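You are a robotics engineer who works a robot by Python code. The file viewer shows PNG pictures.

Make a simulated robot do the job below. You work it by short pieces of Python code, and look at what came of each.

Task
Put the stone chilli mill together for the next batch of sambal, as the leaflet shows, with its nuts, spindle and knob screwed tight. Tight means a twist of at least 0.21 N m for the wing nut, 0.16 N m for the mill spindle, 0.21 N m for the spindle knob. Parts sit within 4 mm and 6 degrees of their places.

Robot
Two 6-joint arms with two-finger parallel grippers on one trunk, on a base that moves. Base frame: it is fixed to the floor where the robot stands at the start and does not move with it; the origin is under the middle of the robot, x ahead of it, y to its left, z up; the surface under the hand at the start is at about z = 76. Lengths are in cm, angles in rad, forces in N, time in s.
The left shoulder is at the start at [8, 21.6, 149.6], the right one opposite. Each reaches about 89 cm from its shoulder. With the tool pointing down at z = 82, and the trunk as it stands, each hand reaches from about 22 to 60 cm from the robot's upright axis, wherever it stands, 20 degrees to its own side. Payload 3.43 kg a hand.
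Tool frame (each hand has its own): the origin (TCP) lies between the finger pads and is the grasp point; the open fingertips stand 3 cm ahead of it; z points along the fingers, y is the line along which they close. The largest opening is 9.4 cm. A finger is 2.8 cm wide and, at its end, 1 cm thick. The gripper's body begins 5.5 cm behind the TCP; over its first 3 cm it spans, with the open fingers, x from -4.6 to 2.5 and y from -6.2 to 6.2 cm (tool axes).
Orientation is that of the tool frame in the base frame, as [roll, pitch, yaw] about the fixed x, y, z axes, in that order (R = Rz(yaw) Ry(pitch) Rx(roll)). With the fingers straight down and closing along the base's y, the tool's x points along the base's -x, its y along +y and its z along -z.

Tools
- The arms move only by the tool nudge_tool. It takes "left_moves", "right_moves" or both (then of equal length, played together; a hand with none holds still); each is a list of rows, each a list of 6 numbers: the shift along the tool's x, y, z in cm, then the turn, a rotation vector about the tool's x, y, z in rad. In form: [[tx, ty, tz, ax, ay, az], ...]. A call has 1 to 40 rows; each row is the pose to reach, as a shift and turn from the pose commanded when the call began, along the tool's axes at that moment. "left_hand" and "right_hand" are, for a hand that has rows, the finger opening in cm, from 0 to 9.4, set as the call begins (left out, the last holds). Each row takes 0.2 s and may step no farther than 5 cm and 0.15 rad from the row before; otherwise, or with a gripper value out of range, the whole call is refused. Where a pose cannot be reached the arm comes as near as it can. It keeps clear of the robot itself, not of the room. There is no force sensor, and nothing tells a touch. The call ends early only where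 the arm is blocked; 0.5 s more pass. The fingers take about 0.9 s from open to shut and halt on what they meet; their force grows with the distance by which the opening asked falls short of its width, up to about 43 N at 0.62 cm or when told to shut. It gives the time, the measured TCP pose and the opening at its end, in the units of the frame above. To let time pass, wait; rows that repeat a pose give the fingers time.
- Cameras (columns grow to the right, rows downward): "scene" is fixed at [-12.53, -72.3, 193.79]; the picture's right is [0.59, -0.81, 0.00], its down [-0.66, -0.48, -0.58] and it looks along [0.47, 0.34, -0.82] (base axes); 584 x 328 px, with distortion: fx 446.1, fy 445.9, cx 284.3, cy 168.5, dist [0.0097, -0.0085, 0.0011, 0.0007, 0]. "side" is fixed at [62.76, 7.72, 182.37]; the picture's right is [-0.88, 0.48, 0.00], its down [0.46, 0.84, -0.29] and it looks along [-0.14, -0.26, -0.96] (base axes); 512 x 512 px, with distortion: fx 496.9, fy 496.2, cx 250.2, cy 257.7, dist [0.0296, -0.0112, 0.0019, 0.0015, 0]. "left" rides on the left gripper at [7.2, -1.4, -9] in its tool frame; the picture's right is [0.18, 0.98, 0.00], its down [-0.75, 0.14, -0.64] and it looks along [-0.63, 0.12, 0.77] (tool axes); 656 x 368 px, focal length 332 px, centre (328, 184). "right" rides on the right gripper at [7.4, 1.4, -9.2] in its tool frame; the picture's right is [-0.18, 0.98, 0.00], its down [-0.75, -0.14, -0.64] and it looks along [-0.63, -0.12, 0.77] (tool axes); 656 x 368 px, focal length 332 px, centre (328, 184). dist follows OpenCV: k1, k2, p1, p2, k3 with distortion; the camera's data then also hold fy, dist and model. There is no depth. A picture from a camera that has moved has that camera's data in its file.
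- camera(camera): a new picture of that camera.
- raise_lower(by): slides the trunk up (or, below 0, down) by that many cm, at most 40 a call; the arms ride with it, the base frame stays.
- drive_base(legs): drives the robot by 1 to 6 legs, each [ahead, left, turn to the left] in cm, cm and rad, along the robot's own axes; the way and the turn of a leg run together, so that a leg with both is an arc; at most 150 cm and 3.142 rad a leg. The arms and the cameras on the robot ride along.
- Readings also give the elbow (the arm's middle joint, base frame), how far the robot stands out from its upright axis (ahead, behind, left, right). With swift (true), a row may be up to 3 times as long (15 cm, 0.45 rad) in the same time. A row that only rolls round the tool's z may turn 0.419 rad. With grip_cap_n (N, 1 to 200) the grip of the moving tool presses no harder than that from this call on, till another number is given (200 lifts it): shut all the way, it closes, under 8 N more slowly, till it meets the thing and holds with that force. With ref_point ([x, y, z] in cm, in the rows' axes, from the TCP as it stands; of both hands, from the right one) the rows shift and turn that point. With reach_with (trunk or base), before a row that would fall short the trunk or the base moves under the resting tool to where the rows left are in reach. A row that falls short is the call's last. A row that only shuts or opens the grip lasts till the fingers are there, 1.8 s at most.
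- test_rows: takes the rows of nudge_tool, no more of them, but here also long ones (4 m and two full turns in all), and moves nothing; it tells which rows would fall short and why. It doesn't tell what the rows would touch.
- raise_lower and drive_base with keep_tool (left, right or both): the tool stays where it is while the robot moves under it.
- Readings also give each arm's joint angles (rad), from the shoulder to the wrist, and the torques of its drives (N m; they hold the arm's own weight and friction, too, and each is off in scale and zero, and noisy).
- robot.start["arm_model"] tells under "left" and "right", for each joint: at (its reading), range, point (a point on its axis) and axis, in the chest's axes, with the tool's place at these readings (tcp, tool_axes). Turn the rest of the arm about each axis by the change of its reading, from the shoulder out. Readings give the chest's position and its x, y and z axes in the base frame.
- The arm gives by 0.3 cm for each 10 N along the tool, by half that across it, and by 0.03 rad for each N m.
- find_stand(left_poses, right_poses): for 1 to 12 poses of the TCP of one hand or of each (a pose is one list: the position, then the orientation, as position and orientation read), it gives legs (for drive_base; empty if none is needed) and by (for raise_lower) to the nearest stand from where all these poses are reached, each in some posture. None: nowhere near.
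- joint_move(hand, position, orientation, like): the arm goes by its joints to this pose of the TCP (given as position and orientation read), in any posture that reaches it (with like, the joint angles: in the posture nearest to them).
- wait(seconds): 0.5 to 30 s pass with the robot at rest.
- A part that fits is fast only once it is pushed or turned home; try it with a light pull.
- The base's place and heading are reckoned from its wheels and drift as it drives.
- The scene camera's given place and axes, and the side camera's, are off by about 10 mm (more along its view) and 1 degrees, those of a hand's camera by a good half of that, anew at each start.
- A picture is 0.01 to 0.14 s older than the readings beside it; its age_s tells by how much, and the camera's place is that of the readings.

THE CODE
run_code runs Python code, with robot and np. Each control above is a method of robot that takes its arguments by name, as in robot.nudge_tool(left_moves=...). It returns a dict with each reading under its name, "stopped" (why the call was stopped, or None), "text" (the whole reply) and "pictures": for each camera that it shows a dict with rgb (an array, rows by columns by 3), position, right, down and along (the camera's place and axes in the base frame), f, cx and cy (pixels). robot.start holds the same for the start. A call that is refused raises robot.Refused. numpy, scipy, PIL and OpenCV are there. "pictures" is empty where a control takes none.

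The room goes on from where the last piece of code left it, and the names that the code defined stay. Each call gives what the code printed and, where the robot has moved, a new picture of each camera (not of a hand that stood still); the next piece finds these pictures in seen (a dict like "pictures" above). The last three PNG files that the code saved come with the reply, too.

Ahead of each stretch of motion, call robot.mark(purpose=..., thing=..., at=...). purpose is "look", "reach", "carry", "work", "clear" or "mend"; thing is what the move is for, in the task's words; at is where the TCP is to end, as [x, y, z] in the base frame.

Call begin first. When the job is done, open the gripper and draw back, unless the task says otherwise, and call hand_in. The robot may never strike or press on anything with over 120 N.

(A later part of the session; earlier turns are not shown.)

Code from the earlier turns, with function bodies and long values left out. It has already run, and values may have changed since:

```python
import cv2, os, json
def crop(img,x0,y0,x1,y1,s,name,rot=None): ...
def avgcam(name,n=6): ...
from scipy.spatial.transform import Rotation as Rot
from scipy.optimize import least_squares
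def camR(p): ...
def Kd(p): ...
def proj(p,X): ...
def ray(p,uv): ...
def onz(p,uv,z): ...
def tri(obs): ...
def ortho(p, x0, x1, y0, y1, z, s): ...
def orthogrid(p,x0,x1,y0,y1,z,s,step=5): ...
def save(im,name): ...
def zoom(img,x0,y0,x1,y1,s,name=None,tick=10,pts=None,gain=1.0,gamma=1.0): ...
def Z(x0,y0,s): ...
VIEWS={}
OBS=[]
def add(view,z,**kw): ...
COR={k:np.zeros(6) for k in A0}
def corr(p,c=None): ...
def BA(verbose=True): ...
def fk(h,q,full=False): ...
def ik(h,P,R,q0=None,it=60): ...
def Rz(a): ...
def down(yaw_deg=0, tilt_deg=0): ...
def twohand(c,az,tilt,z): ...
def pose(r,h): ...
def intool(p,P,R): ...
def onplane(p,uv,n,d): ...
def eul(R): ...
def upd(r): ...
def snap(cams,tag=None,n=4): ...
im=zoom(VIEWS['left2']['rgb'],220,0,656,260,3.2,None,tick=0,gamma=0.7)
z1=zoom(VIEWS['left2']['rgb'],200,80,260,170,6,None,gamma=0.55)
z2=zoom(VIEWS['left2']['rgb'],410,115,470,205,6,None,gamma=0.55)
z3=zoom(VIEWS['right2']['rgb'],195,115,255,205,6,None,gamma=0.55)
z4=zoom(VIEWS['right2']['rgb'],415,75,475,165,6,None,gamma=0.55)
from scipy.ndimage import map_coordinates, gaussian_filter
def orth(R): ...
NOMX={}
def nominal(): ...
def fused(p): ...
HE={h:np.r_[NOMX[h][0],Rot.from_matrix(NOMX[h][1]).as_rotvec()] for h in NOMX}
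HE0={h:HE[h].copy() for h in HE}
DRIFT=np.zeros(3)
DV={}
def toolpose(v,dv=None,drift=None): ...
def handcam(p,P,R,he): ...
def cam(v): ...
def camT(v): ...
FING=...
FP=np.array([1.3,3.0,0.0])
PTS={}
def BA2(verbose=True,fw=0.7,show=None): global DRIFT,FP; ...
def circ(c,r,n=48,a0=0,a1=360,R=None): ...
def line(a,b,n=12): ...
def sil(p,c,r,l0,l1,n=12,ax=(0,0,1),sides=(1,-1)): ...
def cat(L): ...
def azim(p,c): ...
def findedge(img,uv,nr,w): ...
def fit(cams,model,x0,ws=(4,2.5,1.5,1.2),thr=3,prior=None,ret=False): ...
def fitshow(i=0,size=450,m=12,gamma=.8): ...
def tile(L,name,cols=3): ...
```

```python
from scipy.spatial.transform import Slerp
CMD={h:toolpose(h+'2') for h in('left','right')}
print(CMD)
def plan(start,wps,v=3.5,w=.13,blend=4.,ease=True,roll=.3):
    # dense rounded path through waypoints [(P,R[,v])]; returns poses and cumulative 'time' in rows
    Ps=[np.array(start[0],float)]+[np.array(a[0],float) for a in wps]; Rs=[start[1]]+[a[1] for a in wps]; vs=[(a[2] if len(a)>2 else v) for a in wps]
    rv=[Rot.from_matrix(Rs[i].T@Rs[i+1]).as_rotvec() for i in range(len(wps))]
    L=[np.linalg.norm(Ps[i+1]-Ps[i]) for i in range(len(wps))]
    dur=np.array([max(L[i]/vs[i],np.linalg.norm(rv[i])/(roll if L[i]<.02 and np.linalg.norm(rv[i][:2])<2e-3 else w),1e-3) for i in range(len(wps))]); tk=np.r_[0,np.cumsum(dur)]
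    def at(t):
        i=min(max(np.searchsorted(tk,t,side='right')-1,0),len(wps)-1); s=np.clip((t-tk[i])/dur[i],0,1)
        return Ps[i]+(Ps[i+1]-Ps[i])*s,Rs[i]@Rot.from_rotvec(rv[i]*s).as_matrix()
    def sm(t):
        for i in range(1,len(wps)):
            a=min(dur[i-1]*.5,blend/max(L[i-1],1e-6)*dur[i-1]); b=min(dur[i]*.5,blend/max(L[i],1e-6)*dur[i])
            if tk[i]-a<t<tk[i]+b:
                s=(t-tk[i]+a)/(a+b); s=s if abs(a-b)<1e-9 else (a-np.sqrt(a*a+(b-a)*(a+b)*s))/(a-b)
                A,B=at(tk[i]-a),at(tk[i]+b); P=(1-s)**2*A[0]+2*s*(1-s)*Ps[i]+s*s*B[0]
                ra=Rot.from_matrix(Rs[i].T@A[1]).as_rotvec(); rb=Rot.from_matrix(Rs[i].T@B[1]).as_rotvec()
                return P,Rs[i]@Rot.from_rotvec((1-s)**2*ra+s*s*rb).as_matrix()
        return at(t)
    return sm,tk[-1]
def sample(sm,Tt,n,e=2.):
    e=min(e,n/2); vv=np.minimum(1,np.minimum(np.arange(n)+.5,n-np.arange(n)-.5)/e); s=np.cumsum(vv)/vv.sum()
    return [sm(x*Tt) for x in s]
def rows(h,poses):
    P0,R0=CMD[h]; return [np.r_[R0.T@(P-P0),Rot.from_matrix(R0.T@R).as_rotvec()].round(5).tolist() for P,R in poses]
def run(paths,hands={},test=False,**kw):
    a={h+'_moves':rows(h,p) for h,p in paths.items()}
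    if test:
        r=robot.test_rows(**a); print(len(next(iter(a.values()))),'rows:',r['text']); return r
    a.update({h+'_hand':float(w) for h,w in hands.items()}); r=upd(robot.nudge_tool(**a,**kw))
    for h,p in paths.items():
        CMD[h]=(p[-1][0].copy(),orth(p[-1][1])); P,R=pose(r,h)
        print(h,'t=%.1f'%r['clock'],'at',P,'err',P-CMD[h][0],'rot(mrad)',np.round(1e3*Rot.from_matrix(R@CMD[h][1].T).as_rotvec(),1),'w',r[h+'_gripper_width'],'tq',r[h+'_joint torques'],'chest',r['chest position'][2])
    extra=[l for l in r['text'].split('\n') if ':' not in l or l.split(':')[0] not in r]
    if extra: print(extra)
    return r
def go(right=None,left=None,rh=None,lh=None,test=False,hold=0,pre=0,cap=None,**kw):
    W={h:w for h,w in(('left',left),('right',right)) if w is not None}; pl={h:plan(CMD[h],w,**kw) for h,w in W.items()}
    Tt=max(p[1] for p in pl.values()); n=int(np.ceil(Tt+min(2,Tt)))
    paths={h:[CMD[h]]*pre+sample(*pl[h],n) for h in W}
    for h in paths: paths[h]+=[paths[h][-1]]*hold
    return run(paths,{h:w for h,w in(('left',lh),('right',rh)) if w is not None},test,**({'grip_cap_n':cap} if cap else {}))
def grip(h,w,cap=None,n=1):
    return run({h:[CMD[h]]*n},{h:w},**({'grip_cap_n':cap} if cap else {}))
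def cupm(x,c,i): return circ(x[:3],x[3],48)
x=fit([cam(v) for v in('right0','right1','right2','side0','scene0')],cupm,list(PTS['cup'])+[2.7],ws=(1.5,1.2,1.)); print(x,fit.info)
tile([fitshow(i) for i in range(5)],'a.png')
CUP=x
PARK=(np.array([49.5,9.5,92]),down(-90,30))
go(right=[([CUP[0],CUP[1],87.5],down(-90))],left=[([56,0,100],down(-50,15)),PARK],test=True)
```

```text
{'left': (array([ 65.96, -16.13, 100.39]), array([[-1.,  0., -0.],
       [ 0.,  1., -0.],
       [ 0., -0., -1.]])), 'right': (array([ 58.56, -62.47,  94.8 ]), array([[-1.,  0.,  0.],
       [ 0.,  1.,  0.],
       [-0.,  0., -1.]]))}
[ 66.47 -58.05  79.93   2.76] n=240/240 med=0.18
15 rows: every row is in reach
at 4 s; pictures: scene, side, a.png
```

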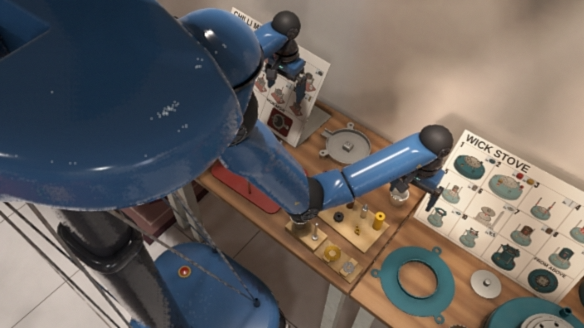

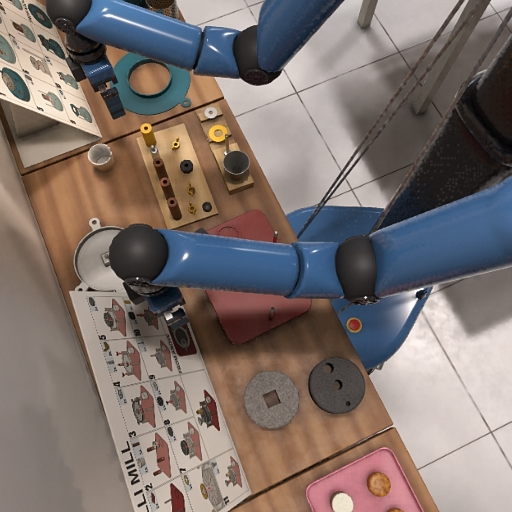

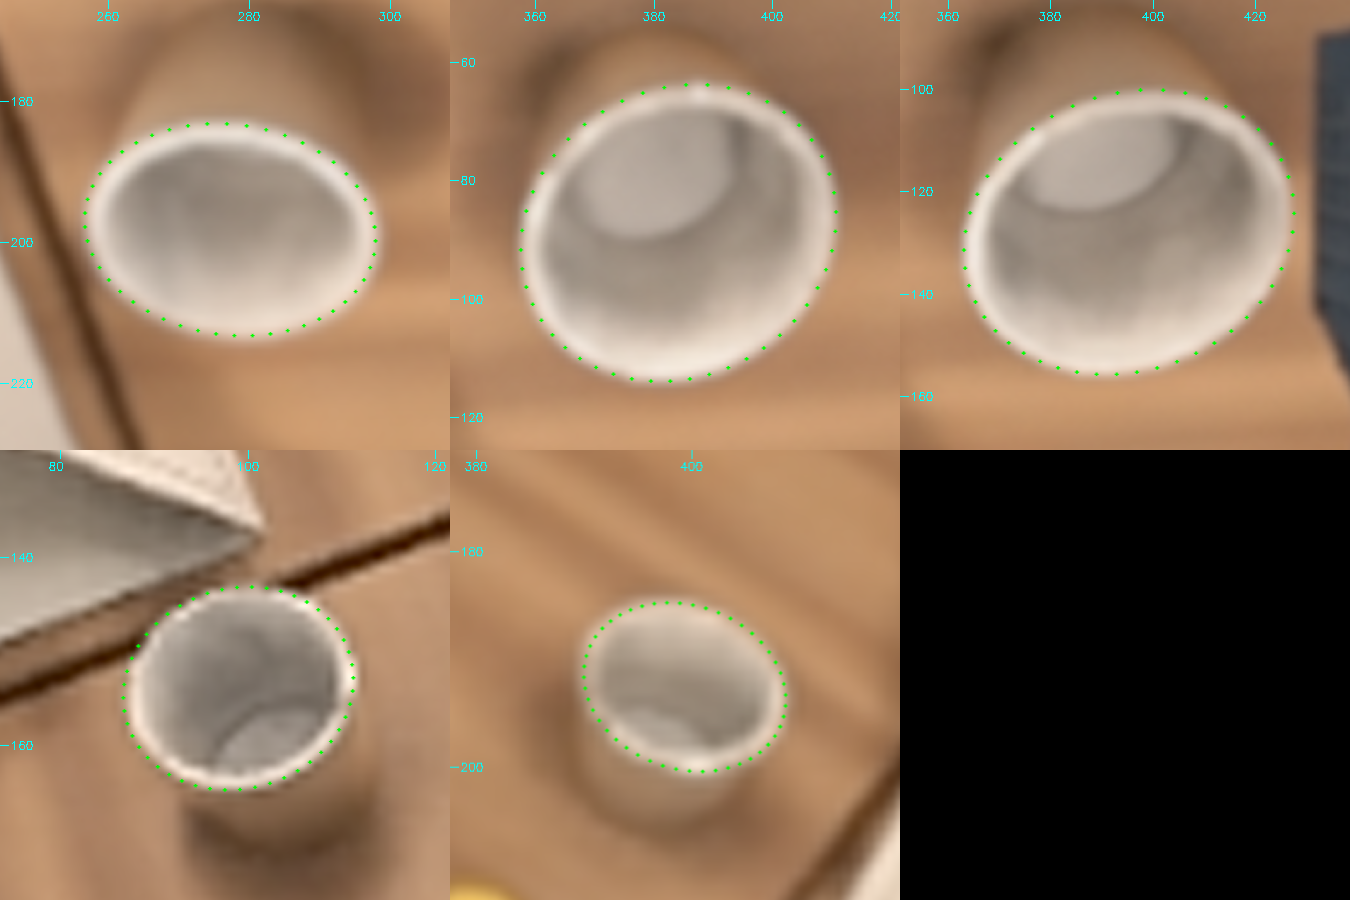

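```python
robot.mark(purpose='reach',thing='cup',at=[CUP[0],CUP[1],80.3])
go(right=[([CUP[0],CUP[1],87.0],down(-90))],left=[([56,0,100],down(-50,15)),PARK],rh=7.4)
snap(['left','right','side'])
```

```text
left t=7.4 at [49.55  9.47 91.97] err [ 0.05 -0.03 -0.03] rot(mrad) [3.6 0.4 0. ] w 9.41 tq [0.33, 7.57, 0.0, 6.18, 0.55, -0.45, -0.05] chest 141.74
right t=7.4 at [ 66.42 -57.97  86.92] err [-0.05  0.08 -0.08] rot(mrad) [ 0.  -0.6  1.2] w 7.39 tq [0.66, 16.03, 0.05, 6.23, -0.06, 0.06, -0.05] chest 141.74
views ['left3', 'right3', 'side3']
at 8 s; pictures: scene, right, left, side
```

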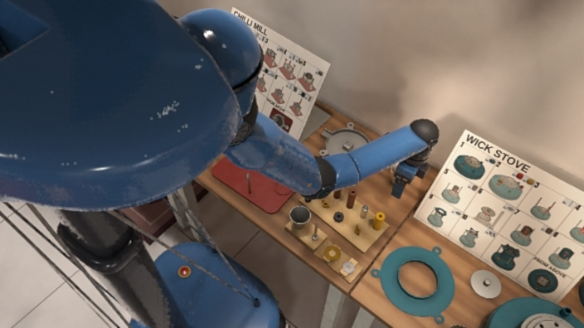

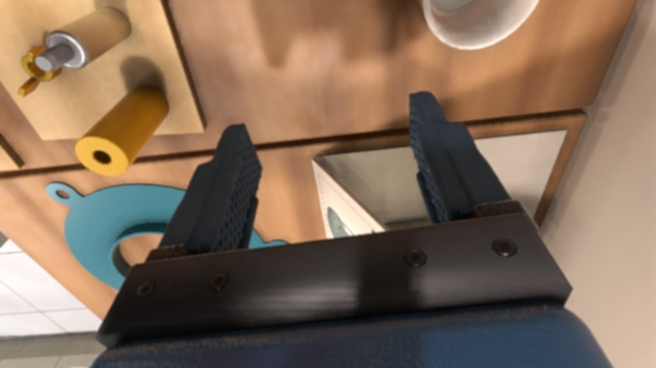

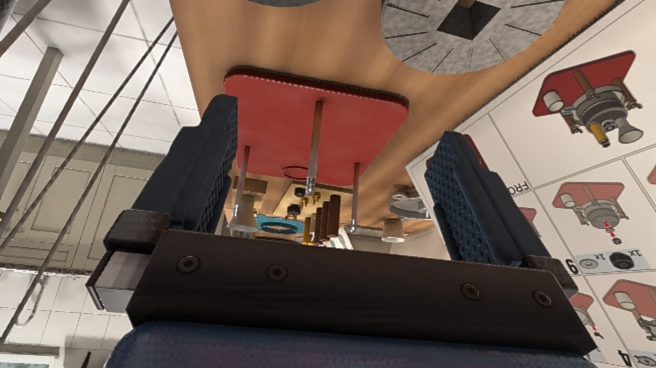

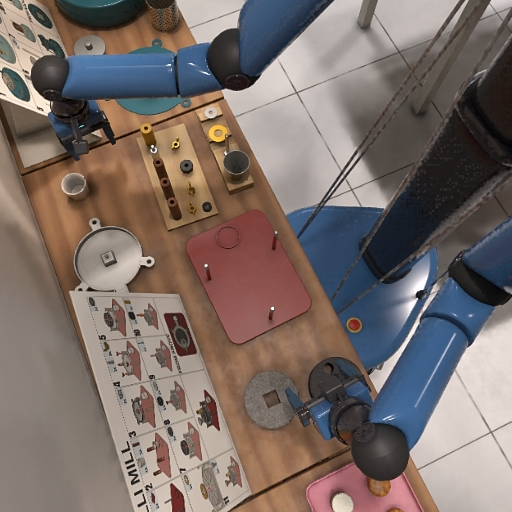

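```python
nominal()
z1=zoom(VIEWS['side2']['rgb'],40,90,310,350,2.6,None,tick=20); z2=zoom(VIEWS['side3']['rgb'],40,90,310,350,2.6,None,tick=20)
save(np.hstack([z1,z2]),'a.png')
zoom(VIEWS['left3']['rgb'],210,50,450,270,5.5,'b.png',gamma=.8)
zoom(VIEWS['right3']['rgb'],0,0,656,230,2.2,'c.png',tick=20,gamma=.8)
print(onz(cam('side3'),(74.5,184.5),79.93))
```

```text
[ 74.26 -53.55  79.93]
at 8 s; pictures: a.png, b.png, c.png
```

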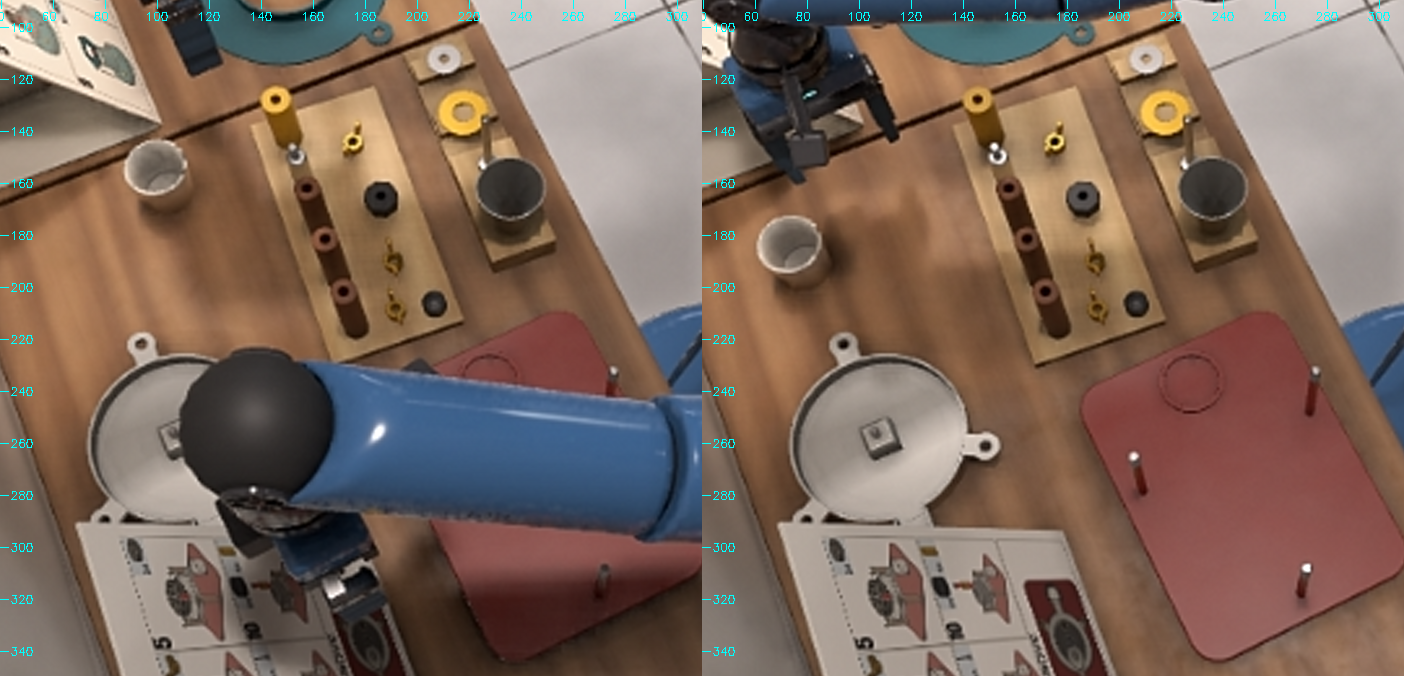

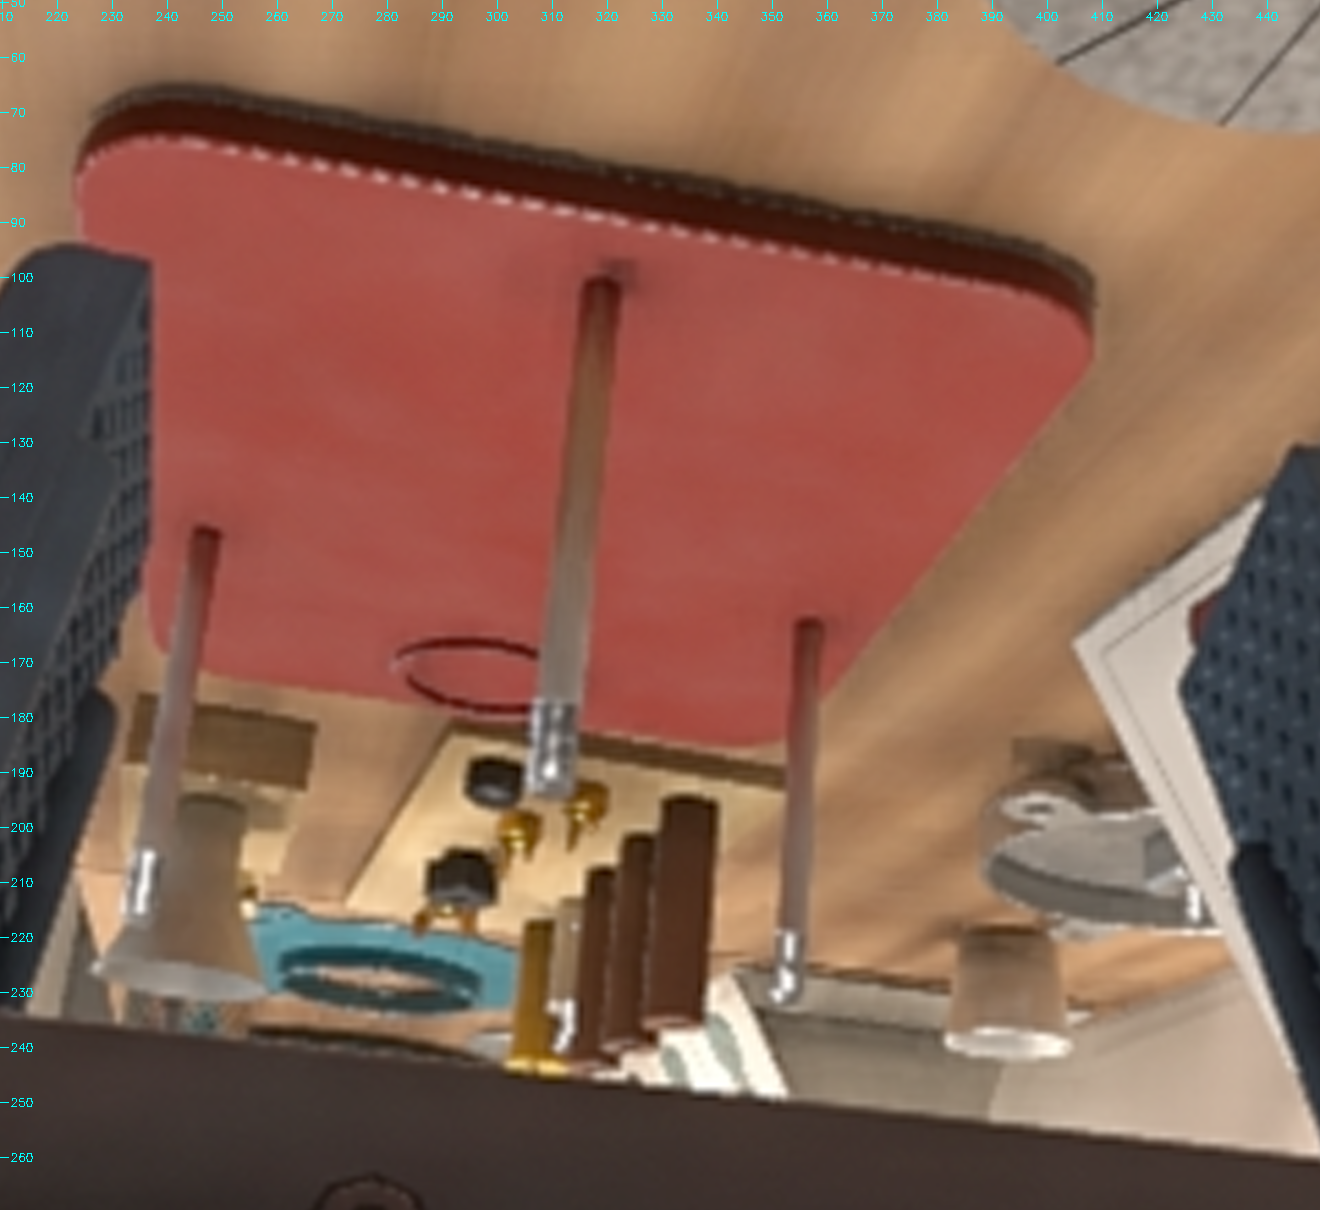

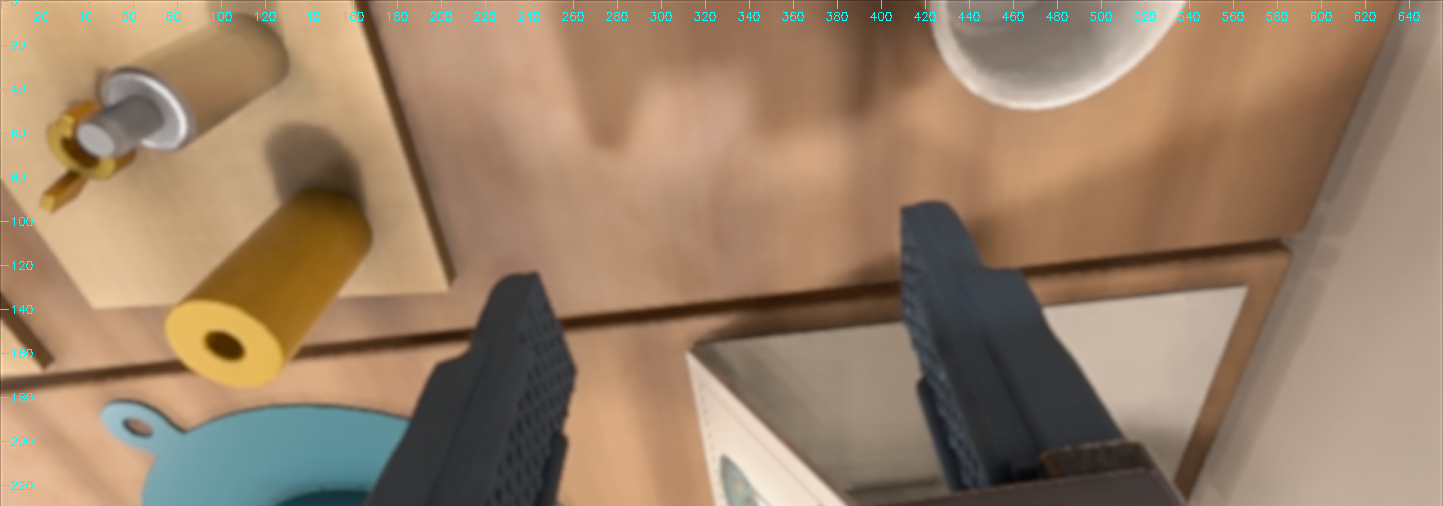

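```python
z3=zoom(VIEWS['right3']['rgb'],215,110,275,190,7,None,gamma=0.55); z4=zoom(VIEWS['right3']['rgb'],395,80,455,160,7,None,gamma=0.55); z5=zoom(VIEWS['right3']['rgb'],20,25,100,105,7,None,gamma=0.9)
save(np.hstack([z3,z4,z5]),'a.png')
z1=zoom(VIEWS['left3']['rgb'],222,190,252,230,14,None); z2=zoom(VIEWS['left3']['rgb'],295,165,325,205,14,None); z3=zoom(VIEWS['left3']['rgb'],337,205,367,245,14,None)
save(np.hstack([z1,z2,z3]),'b.png')
zoom(VIEWS['side3']['rgb'],180,200,320,350,8,'c.png')
```

```text
at 8 s; pictures: a.png, b.png, c.png
```

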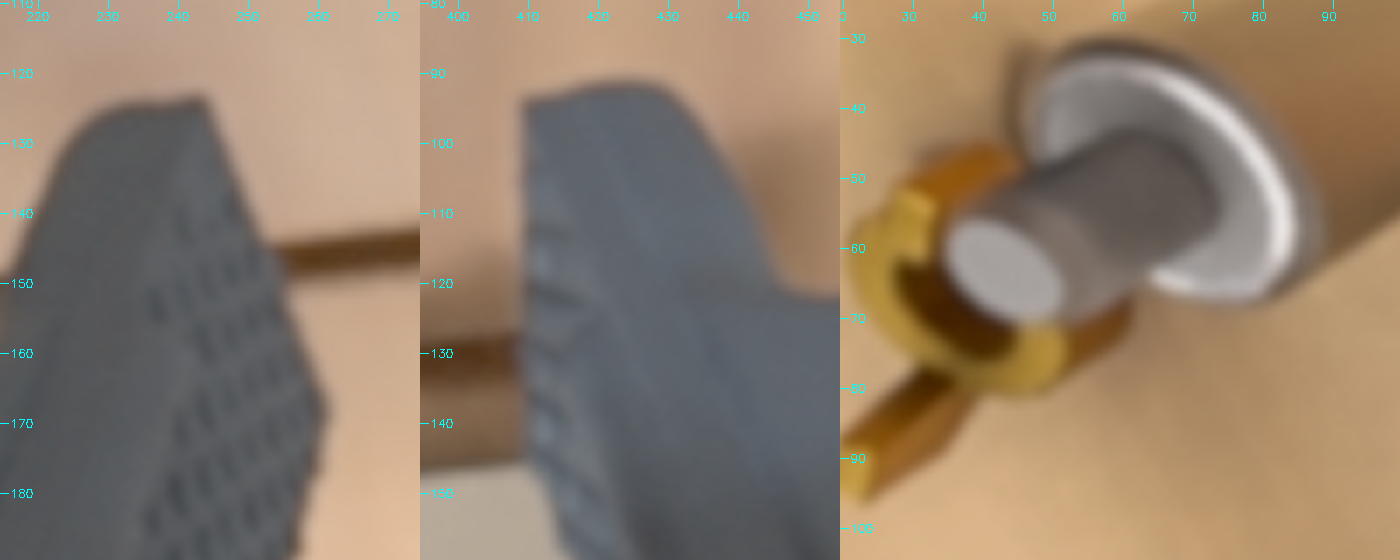

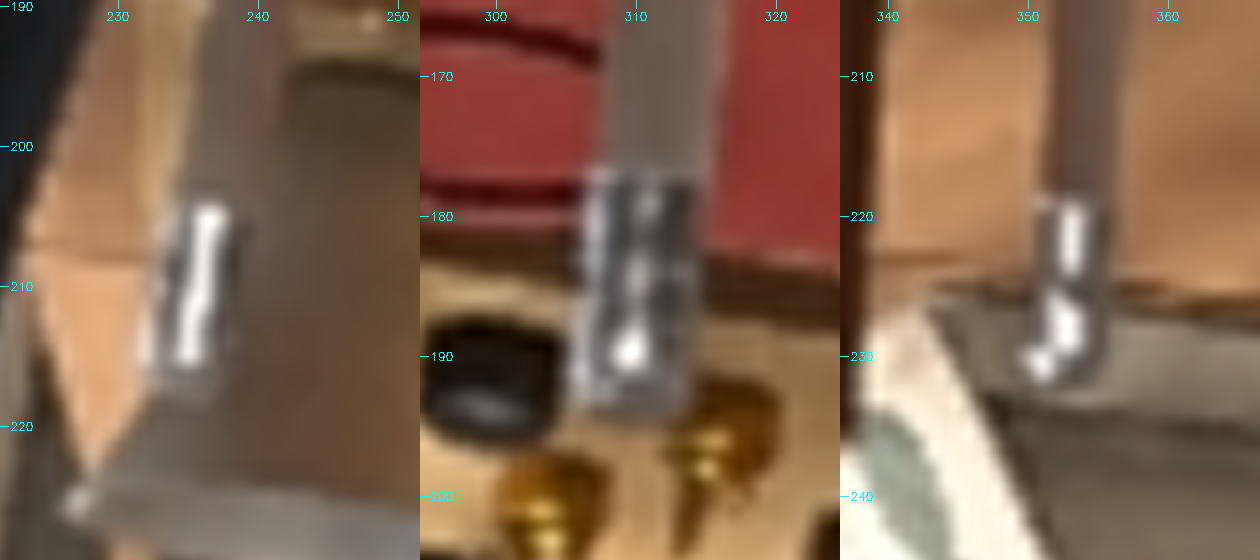

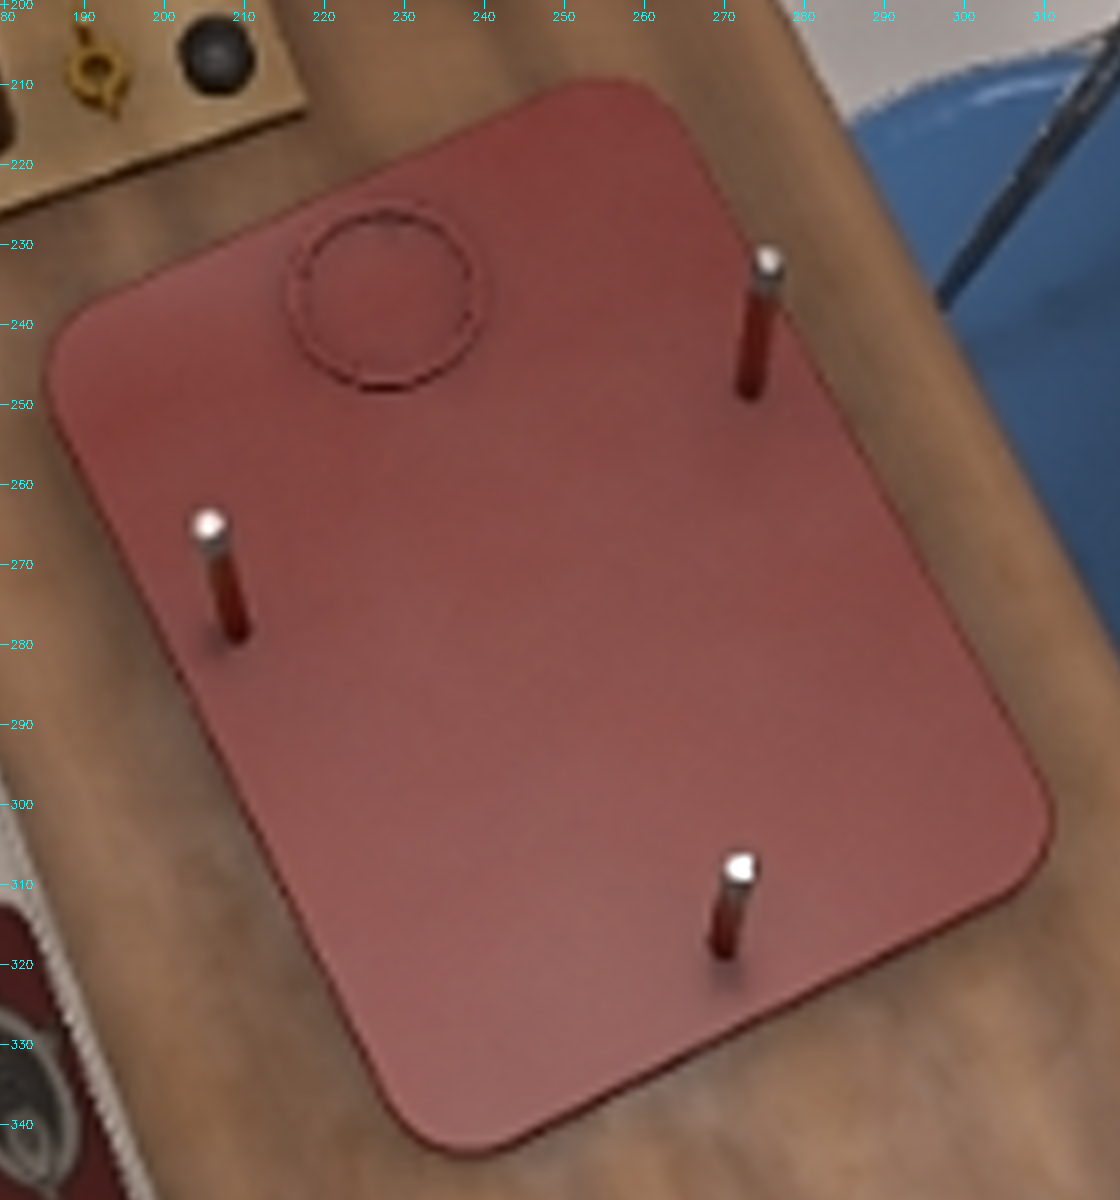

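```python
FING+=[('right',(1,-1),7.39,Z(215,110,7)(207,97)),('right',(-1,-1),7.39,Z(215,110,7)(330,412)),('right',(1,1),7.39,Z(395,80,7)(102,100))]
add('right3',Z(20,25,7),spin=(165,270)); add('right3',Z(0,0,2.2),handle=(225,344),bFR=(447,291),bNR=(94,308),stv=(686,353))
add('left3',Z(222,190,14),postN=(182,388)); add('left3',Z(295,165,14),postL=(207,405)); add('left3',Z(337,205,14),postF=(213,365))
add('left3',Z(210,50,5.5),lfBR=(1073,643),bNL=(455,730),lugN=(1037,808))
add('side0',Z(180,200,8),postL=(740,867))
BA2()
x=fit([cam(v) for v in('side3','right3')],cupm,[74.26,-53.55,PTS['cup'][2],2.76],ws=(6,3,1.5,1.),prior=[9,9,.05,.02]); print(x,fit.info); CUP=x
tile([fitshow(i) for i in range(2)],'a.png')
for cz in(138,136.7,135):
    for h,P,R in(('right',np.r_[CUP[:2],80.5],down(-90)),('right',np.r_[CUP[:2],86],down(-90)),('left',)+PARK,('right',[49.6,-27.8,81.5],down(0)),('right',[55,-40,91],down(0))):
        q,e=ik(h,np.array(P)-[12.9,-15,cz],R); print(cz,h,q,round(e,2))
```

```text
left [  8.49  -2.22 -10.49] +- [0.07 0.04 0.09] [ 0.77  0.04 -0.42] +- [0.12 0.12 0.08]
right [  8.38   1.41 -10.63] +- [0.07 0.04 0.1 ] [ 0.63  0.11 -0.18] +- [0.17 0.14 0.08]
drift [ 0.09  0.04 -0.01] finger [1.37 3.01 0.11]
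bad [('left1', 'stud', [-0.1, -0.9]), ('right0', 'stud', [0.2, 1.0]), ('side0', 'stud', [0.3, -1.0])] rms 0.6809569882691847
fing [-0.2   0.74  0.08 -0.31 -0.26  0.16 -0.27 -0.44  0.35 -0.29  0.48  0.35 -0.38 -0.6  -0.45 -0.35  0.34  0.46 -0.21  0.38]
bFL [ 60.11 -35.73  76.83] [0.08 0.14 0.22] | bFR [ 56.76 -60.4   76.92] [0.05 0.04 0.11] | bNL [ 48.39 -34.04  76.81] [0.05 0.06 0.13] | bNR [ 45.02 -58.8   76.88] [0.08 0.05 0.11] | brass [ 39.2  -51.79  77.98] [0.09 0.1  0.17] | cup [ 65.95 -57.93  80.71] [0.09 0.07 0.15] | handle [ 54.2  -57.53  83.13] [0.06 0.05 0.1 ] | hop [ 40.57 -39.66  84.75] [0.08 0.1  0.17] | knob [ 49.62 -47.24  78.97] [0.07 0.06 0.16] | lfBR [ 64.39 -21.4   76.51] [0.05 0.06 0.12] | lfTR [ 79.44 -23.03 102.47] [0.1  0.07 0.14] | lugF [ 82.35 -31.61  78.26] [0.06 0.06 0.15] | lugN [ 66.86 -30.54  78.15] [0.05 0.05 0.12] | lugR [ 73.65 -44.52  78.18] [0.06 0.05 0.12] | nut1 [ 53.17 -37.4   77.94] [0.07 0.06 0.15] | nut2 [ 51.34 -41.67  77.94] [0.07 0.06 0.16] | nut3 [ 49.35 -53.8   77.99] [0.08 0.08 0.2 ] | or1 [66.5  27.22 78.13] [0.69 0.95 1.24] | or2 [67.38 35.95 77.56] [0.76 1.26 1.33] | pin [ 39.95 -45.31  86.72] [0.09 0.1  0.17] | postF [ 56.97 -21.13  87.16] [0.05 0.05 0.11] | postL [49.63 -7.45 87.18] [0.05 0.09 0.09] | postN [ 41.45 -20.72  87.26] [0.06 0.11 0.11] | ring [ 49.09 -27.88  77.05] [0.08 0.09 0.19] | slB [ 56.17 -42.67  84.86] [0.08 0.05 0.13] | slC [ 55.52 -47.64  84.81] [0.08 0.05 0.14] | spin [ 54.88 -52.57  83.29] [0.06 0.05 0.09] | sq1 [58.88  8.22 78.97] [0.09 0.08 0.22] | sq2 [58.62  5.52 78.9 ] [0.08 0.08 0.21] | sq3 [55.91  5.8  78.96] [0.08 0.08 0.22] | sq4 [56.16  8.47 78.98] [0.08 0.09 0.22] | stud [ 74.19 -35.55  79.61] [0.05 0.05 0.12] | stv [ 63.79 -64.51  76.58] [0.04 0.05 0.12] | 
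[ 73.82 -53.4   81.54   2.71] n=62/96 med=0.12
138 right [ 0.31  0.68  0.    0.65  0.   -1.33  1.26] 0.0
138 right [ 0.31  0.61  0.    0.95  0.   -1.56  1.26] 0.0
138 left [ 0.43 -0.08  0.    2.03  0.56 -2.01 -1.75] 3.76
138 right [-0.3  -0.15  0.    1.85  0.   -1.7   0.3 ] 0.0
138 right [ 0.1   0.    0.    1.99  0.   -2.   -0.1 ] 0.0
136.7 right [ 0.31  0.65  0.    0.74  0.   -1.4   1.26] 0.0
136.7 right [ 0.31  0.61  0.    1.    0.   -1.61  1.26] 0.0
136.7 left [ 0.43 -0.07  0.    2.07  0.57 -2.01 -1.72] 5.16
136.7 right [-0.3  -0.15  0.    1.89  0.   -1.74  0.3 ] 0.0
136.7 right [ 0.1   0.02  0.    2.02  0.   -2.01 -0.1 ] 1.08
135 right [ 0.31  0.63  0.    0.84  0.   -1.47  1.26] 0.0
135 right [ 0.31  0.6   0.    1.06  0.   -1.66  1.26] 0.0
135 left [ 0.44 -0.06  0.    2.11  0.6  -2.01 -1.69] 7.04
135 right [-0.3  -0.15  0.    1.94  0.   -1.79  0.3 ] 0.0
135 right [ 0.1   0.03  0.    2.06  0.   -2.01 -0.1 ] 3.14
at 8 s; pictures: a.png
```

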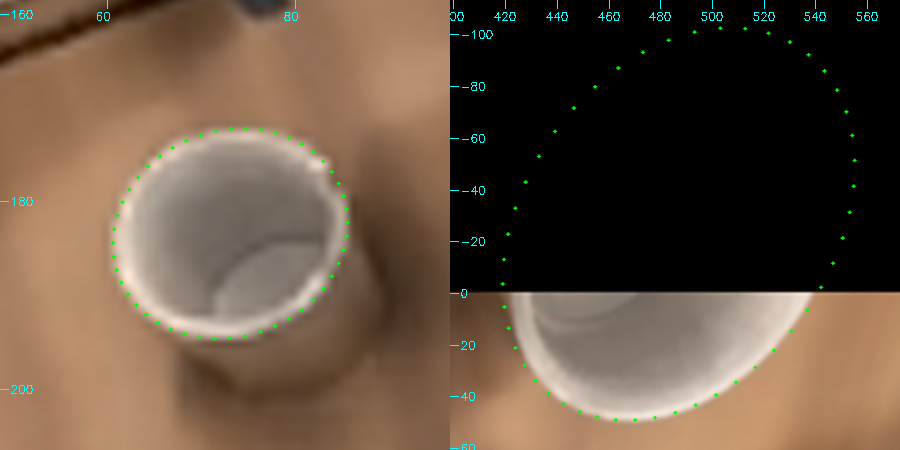

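```python
import copy
def state(): return copy.deepcopy((COR,HE,DRIFT,FP,DV,PTS))
def restore(s):
    global DRIFT,FP
    s=copy.deepcopy(s); COR.update(s[0]); HE.update(s[1]); DRIFT=s[2]; FP=s[3]; DV.clear(); DV.update(s[4]); PTS.clear(); PTS.update(s[5])
S0=state()
print('no fingers'); BA2(fw=500,show=['postF','postL','bFR','stv']); restore(S0)
for ff in(326,338):
    for v in VIEWS.values():
        if v['cam'] in HE: v['f']=ff
    print('f',ff); BA2(show=['postF','stv']); restore(S0)
for v in VIEWS.values():
    if v['cam'] in HE: v['f']=332.3
print(COR['side'][:3],np.degrees(COR['side'][3:]),COR['scene'][:3],np.degrees(COR['scene'][3:]))
x=fit([cam('side3')],cupm,list(onz(cam('side3'),(73.2,183.5),80.7))+[2.76],ws=(2,1.5,1.),prior=[9,9,.001,.5]); print(x,fit.info); a=fitshow(0)
x=fit([cam('right3')],cupm,x,ws=(8,4,2,1.5,1.),prior=[9,9,.001,.001]); print(x,fit.info); tile([a,fitshow(0)],'a.png')
```

```text
no fingers
left [ 8.74 -2.28 -9.69] +- [0.11 0.14 0.42] [ 0.83  0.22 -0.2 ] +- [0.15 0.16 0.12]
right [  8.34   1.45 -10.07] +- [0.08 0.11 0.42] [0.48 0.18 0.02] +- [0.2  0.2  0.12]
drift [ 0.08  0.03 -0.05] finger [ 1.33  3.   -0.  ]
bad [('left1', 'stud', [-0.1, -0.9]), ('right0', 'stud', [0.2, 1.0]), ('side0', 'stud', [0.3, -1.1])] rms 0.6579665526243706
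fing [ 0.28 14.92  1.69 13.64  1.06 12.5  -1.24  5.4  -0.71  4.91  0.84  7.29 -0.19  5.58 -0.84  5.52 -0.18  5.7  -0.55  7.29]
bFR [ 56.76 -60.44  76.38] [0.06 0.05 0.41] | postF [ 56.85 -21.2   86.51] [0.07 0.11 0.39] | postL [49.55 -7.58 86.49] [0.08 0.14 0.38] | stv [ 63.8  -64.53  76.01] [0.05 0.06 0.41] | 
f 326
left [ 8.17 -2.18 -9.99] +- [0.07 0.04 0.09] [ 0.94  0.09 -0.33] +- [0.12 0.12 0.08]
right [  8.11   1.38 -10.21] +- [0.07 0.04 0.1 ] [ 0.72  0.25 -0.24] +- [0.17 0.14 0.09]
drift [ 0.11  0.07 -0.02] finger [1.35 3.01 0.04]
bad [('left3', 'postF', [1.1, -0.5]), ('scene0', 'sq2', [0.9, -0.1]), ('side0', 'stud', [0.3, -1.2])] rms 0.7790428228675507
fing [-0.74  0.43  0.69 -0.18 -0.02  0.24 -0.22 -0.2   0.58 -0.32  0.47  0.21 -0.54 -0.82 -0.16 -0.2   0.76  0.37 -0.58  0.35]
postF [ 57.04 -21.05  87.14] [0.05 0.05 0.11] | stv [ 63.77 -64.5   76.56] [0.04 0.05 0.12] | 
f 338
left [  8.77  -2.26 -10.94] +- [0.07 0.04 0.09] [ 0.6  -0.01 -0.51] +- [0.12 0.12 0.08]
right [  8.61   1.44 -11.01] +- [0.07 0.05 0.1 ] [ 0.53 -0.03 -0.14] +- [0.17 0.14 0.08]
drift [ 0.07  0.01 -0.01] finger [1.39 3.   0.16]
bad [('left1', 'stud', [-0.1, -1.0]), ('right0', 'stud', [0.5, 1.2])] rms 0.7281520626953715
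fing [ 0.25  1.03 -0.44 -0.43 -0.46  0.09 -0.3  -0.65  0.15 -0.27  0.48  0.46 -0.23 -0.41 -0.69 -0.5  -0.01  0.53  0.09  0.41]
postF [ 56.91 -21.2   87.17] [0.05 0.05 0.11] | stv [ 63.79 -64.51  76.58] [0.04 0.05 0.12] | 
[-0.3   0.46  1.32] [ 0.65  0.1  -0.63] [ 0.19 -0.1   1.81] [ 0.31  0.18 -0.05]
[ 73.91 -53.92  80.7    2.74] n=48/48 med=0.08
[ 74.17 -53.72  80.7    2.74] n=20/48 med=0.16
at 8 s; pictures: a.png
```

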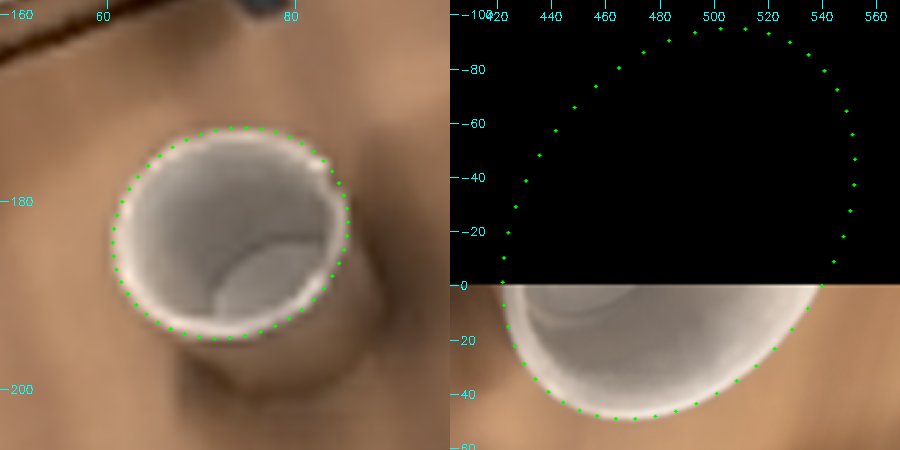

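```python
robot.mark(purpose='reach',thing='cup',at=[74.1,-53.8,81.0])
go(right=[([74.1,-53.8,87.0],down(-90))])
snap(['right','side'])
x=fit([cam('right4')],cupm,[74.1,-53.8,80.7,2.74],ws=(8,4,2,1.5,1.),prior=[9,9,.001,.5]); print(x,fit.info); a=fitshow(0)
x=fit([cam('right4'),cam('right3')],cupm,x,ws=(4,2,1.5,1.)); print(x,fit.info); tile([a,fitshow(0),fitshow(1)],'a.png')
```

```text
right t=8.9 at [ 74.15 -53.79  86.96] err [ 0.05  0.01 -0.04] rot(mrad) [-2.  -0.6  1.2] w 7.39 tq [0.59, 19.67, 0.15, 6.35, 0.04, 0.04, -0.02] chest 141.74
views ['right4', 'side4']
[ 74.11 -53.86  80.7    2.73] n=46/48 med=0.18
[ 74.13 -53.73  80.95   2.68] n=59/96 med=0.24
at 9 s; pictures: scene, right, side, a.png
```

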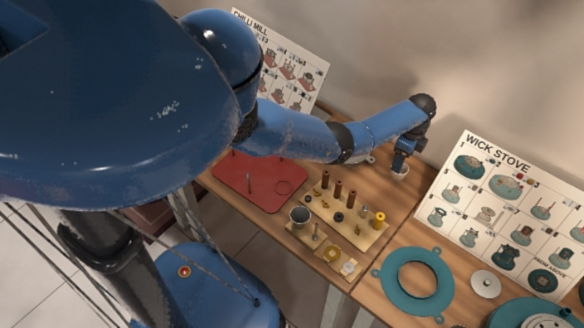

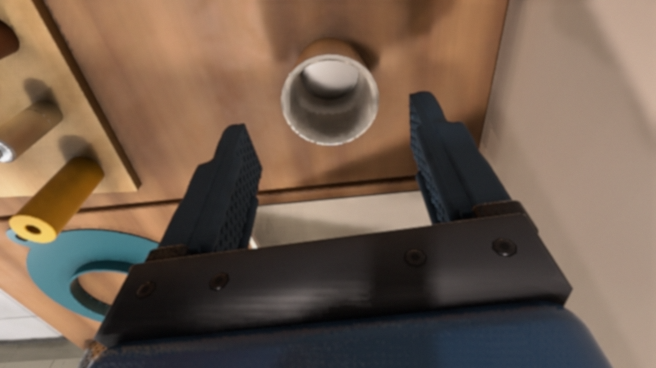

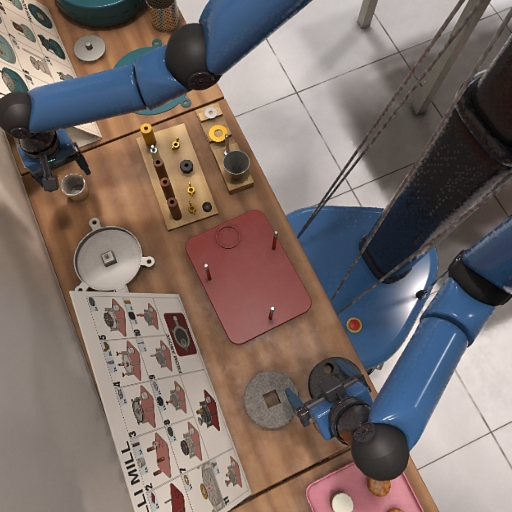

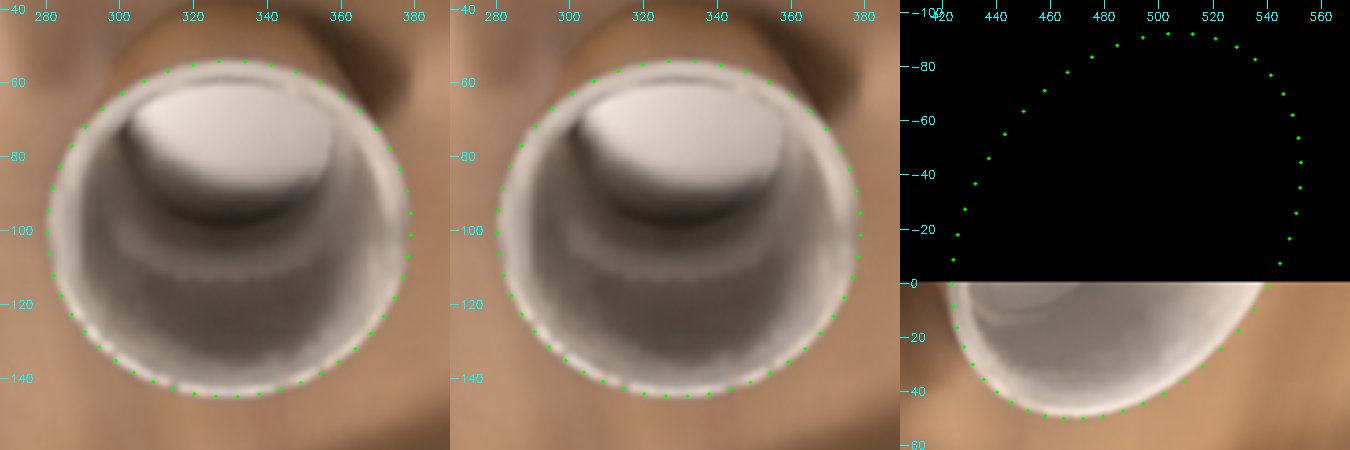

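```python
def trunk(by,keep=None):
    r=upd(robot.raise_lower(by=by,**({'keep_tool':keep} if keep else {})))
    for h in CMD:
        if keep not in(h,'both'): CMD[h]=(CMD[h][0]+[0,0,by],CMD[h][1])
        P,R=pose(r,h); print(h,'t=%.1f'%r['clock'],'at',P,'err',P-CMD[h][0],'rot',np.round(1e3*Rot.from_matrix(R@CMD[h][1].T).as_rotvec(),1),'w',r[h+'_gripper_width'],'chest',r['chest position'][2])
    return r
trunk(-4)
go(right=[([74.1,-53.83,81.0],down(-90))],v=1.5)
grip('right',0,cap=15)
robot.mark(purpose='carry',thing='cup',at=[49.1,-27.9,81.7])
trunk(6)
snap(['right','left'])
```

```text
left t=10.0 at [49.31  9.44 88.06] err [-0.19 -0.06  0.06] rot [ 1.6 -1.4 -1. ] w 9.41 chest 137.7
right t=10.0 at [ 74.04 -53.8   82.99] err [-0.06  0.   -0.01] rot [ 0.  -0.6  1.2] w 7.39 chest 137.7
right t=11.0 at [ 73.88 -53.89  81.02] err [-0.22 -0.06  0.02] rot(mrad) [ 0.  -0.6  1.2] w 7.39 tq [-0.14, 19.87, 0.13, 6.04, -0.08, 0.15, 0.03] chest 137.6
right t=13.1 at [ 73.85 -53.9   81.03] err [-0.25 -0.07  0.03] rot(mrad) [-0.   1.6  1.2] w 5.3 tq [0.37, 20.12, 0.06, 5.92, -0.02, 0.23, 0.04] chest 137.59
left t=14.4 at [49.51  9.43 93.83] err [ 0.01 -0.07 -0.17] rot [1.6 0.4 0. ] w 9.41 chest 143.56
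right t=14.4 at [ 73.91 -53.81  86.96] err [-0.19  0.02 -0.04] rot [-0.   1.6  1.2] w 5.29 chest 143.56
views ['right5', 'left5']
at 14 s; pictures: scene, right, left, side
```

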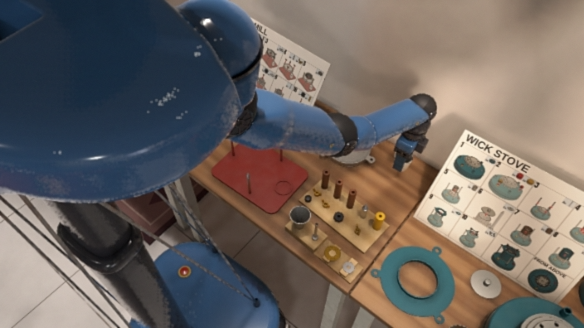

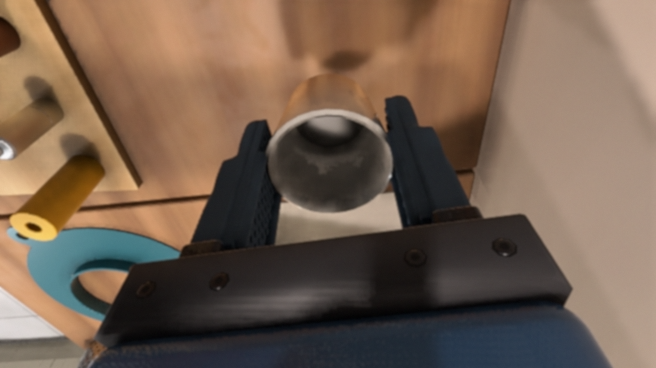

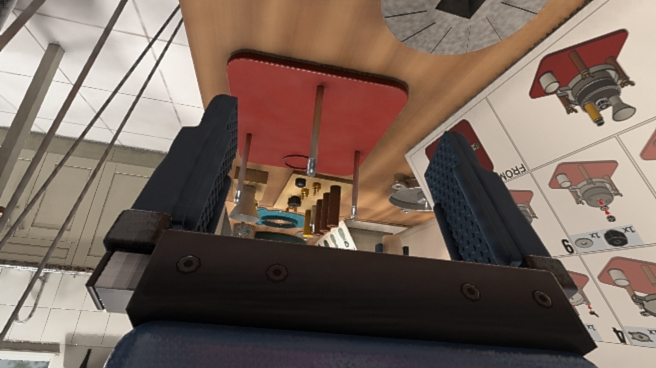

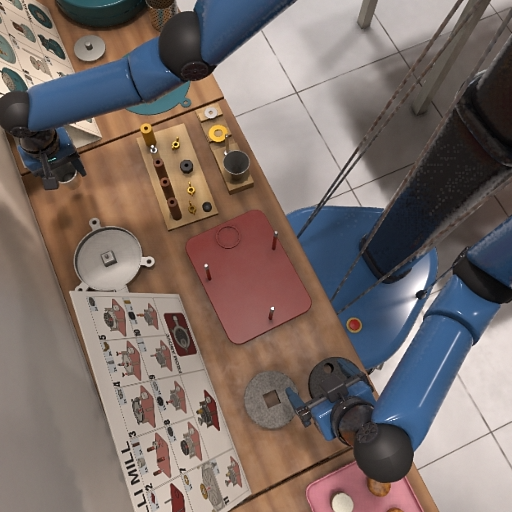

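```python
def sync(h,v):
    P,R=toolpose(v); CMD[h]=(P,CMD[h][1])
sync('right','right5'); sync('left','left5')
x=fit([camT('right5')],lambda x,c,i:cat([circ(x[:3],x[3],20,-50,50),circ(x[:3],x[3],20,130,230)]),[0,0,.3,2.72],ws=(6,3,1.5,1.),prior=[9,9,.05,.02]); print('in hand',x,fit.info); a=fitshow(0); CUPH=x
RING=PTS['ring']
go(right=[([66,-40,90.5],down(-50)),([55,-29.5,90.5],down(-12)),([RING[0],RING[1],86.0],down(0))])
snap(['right','left'])
zoom(VIEWS['right6']['rgb'],200,0,656,250,3,'b.png',tick=20); save(a,'a.png')
```

```text
in hand [0.12 0.01 0.31 2.65] n=39/40 med=0.13
right t=17.8 at [ 49.16 -27.84  85.99] err [ 0.07  0.04 -0.01] rot(mrad) [-5.6 -2.   3.6] w 5.29 tq [0.94, 5.95, 0.14, 6.54, 0.0, 0.05, -0.03] chest 143.56
views ['right6', 'left6']
at 18 s; pictures: scene, right, side, b.png, a.png
```

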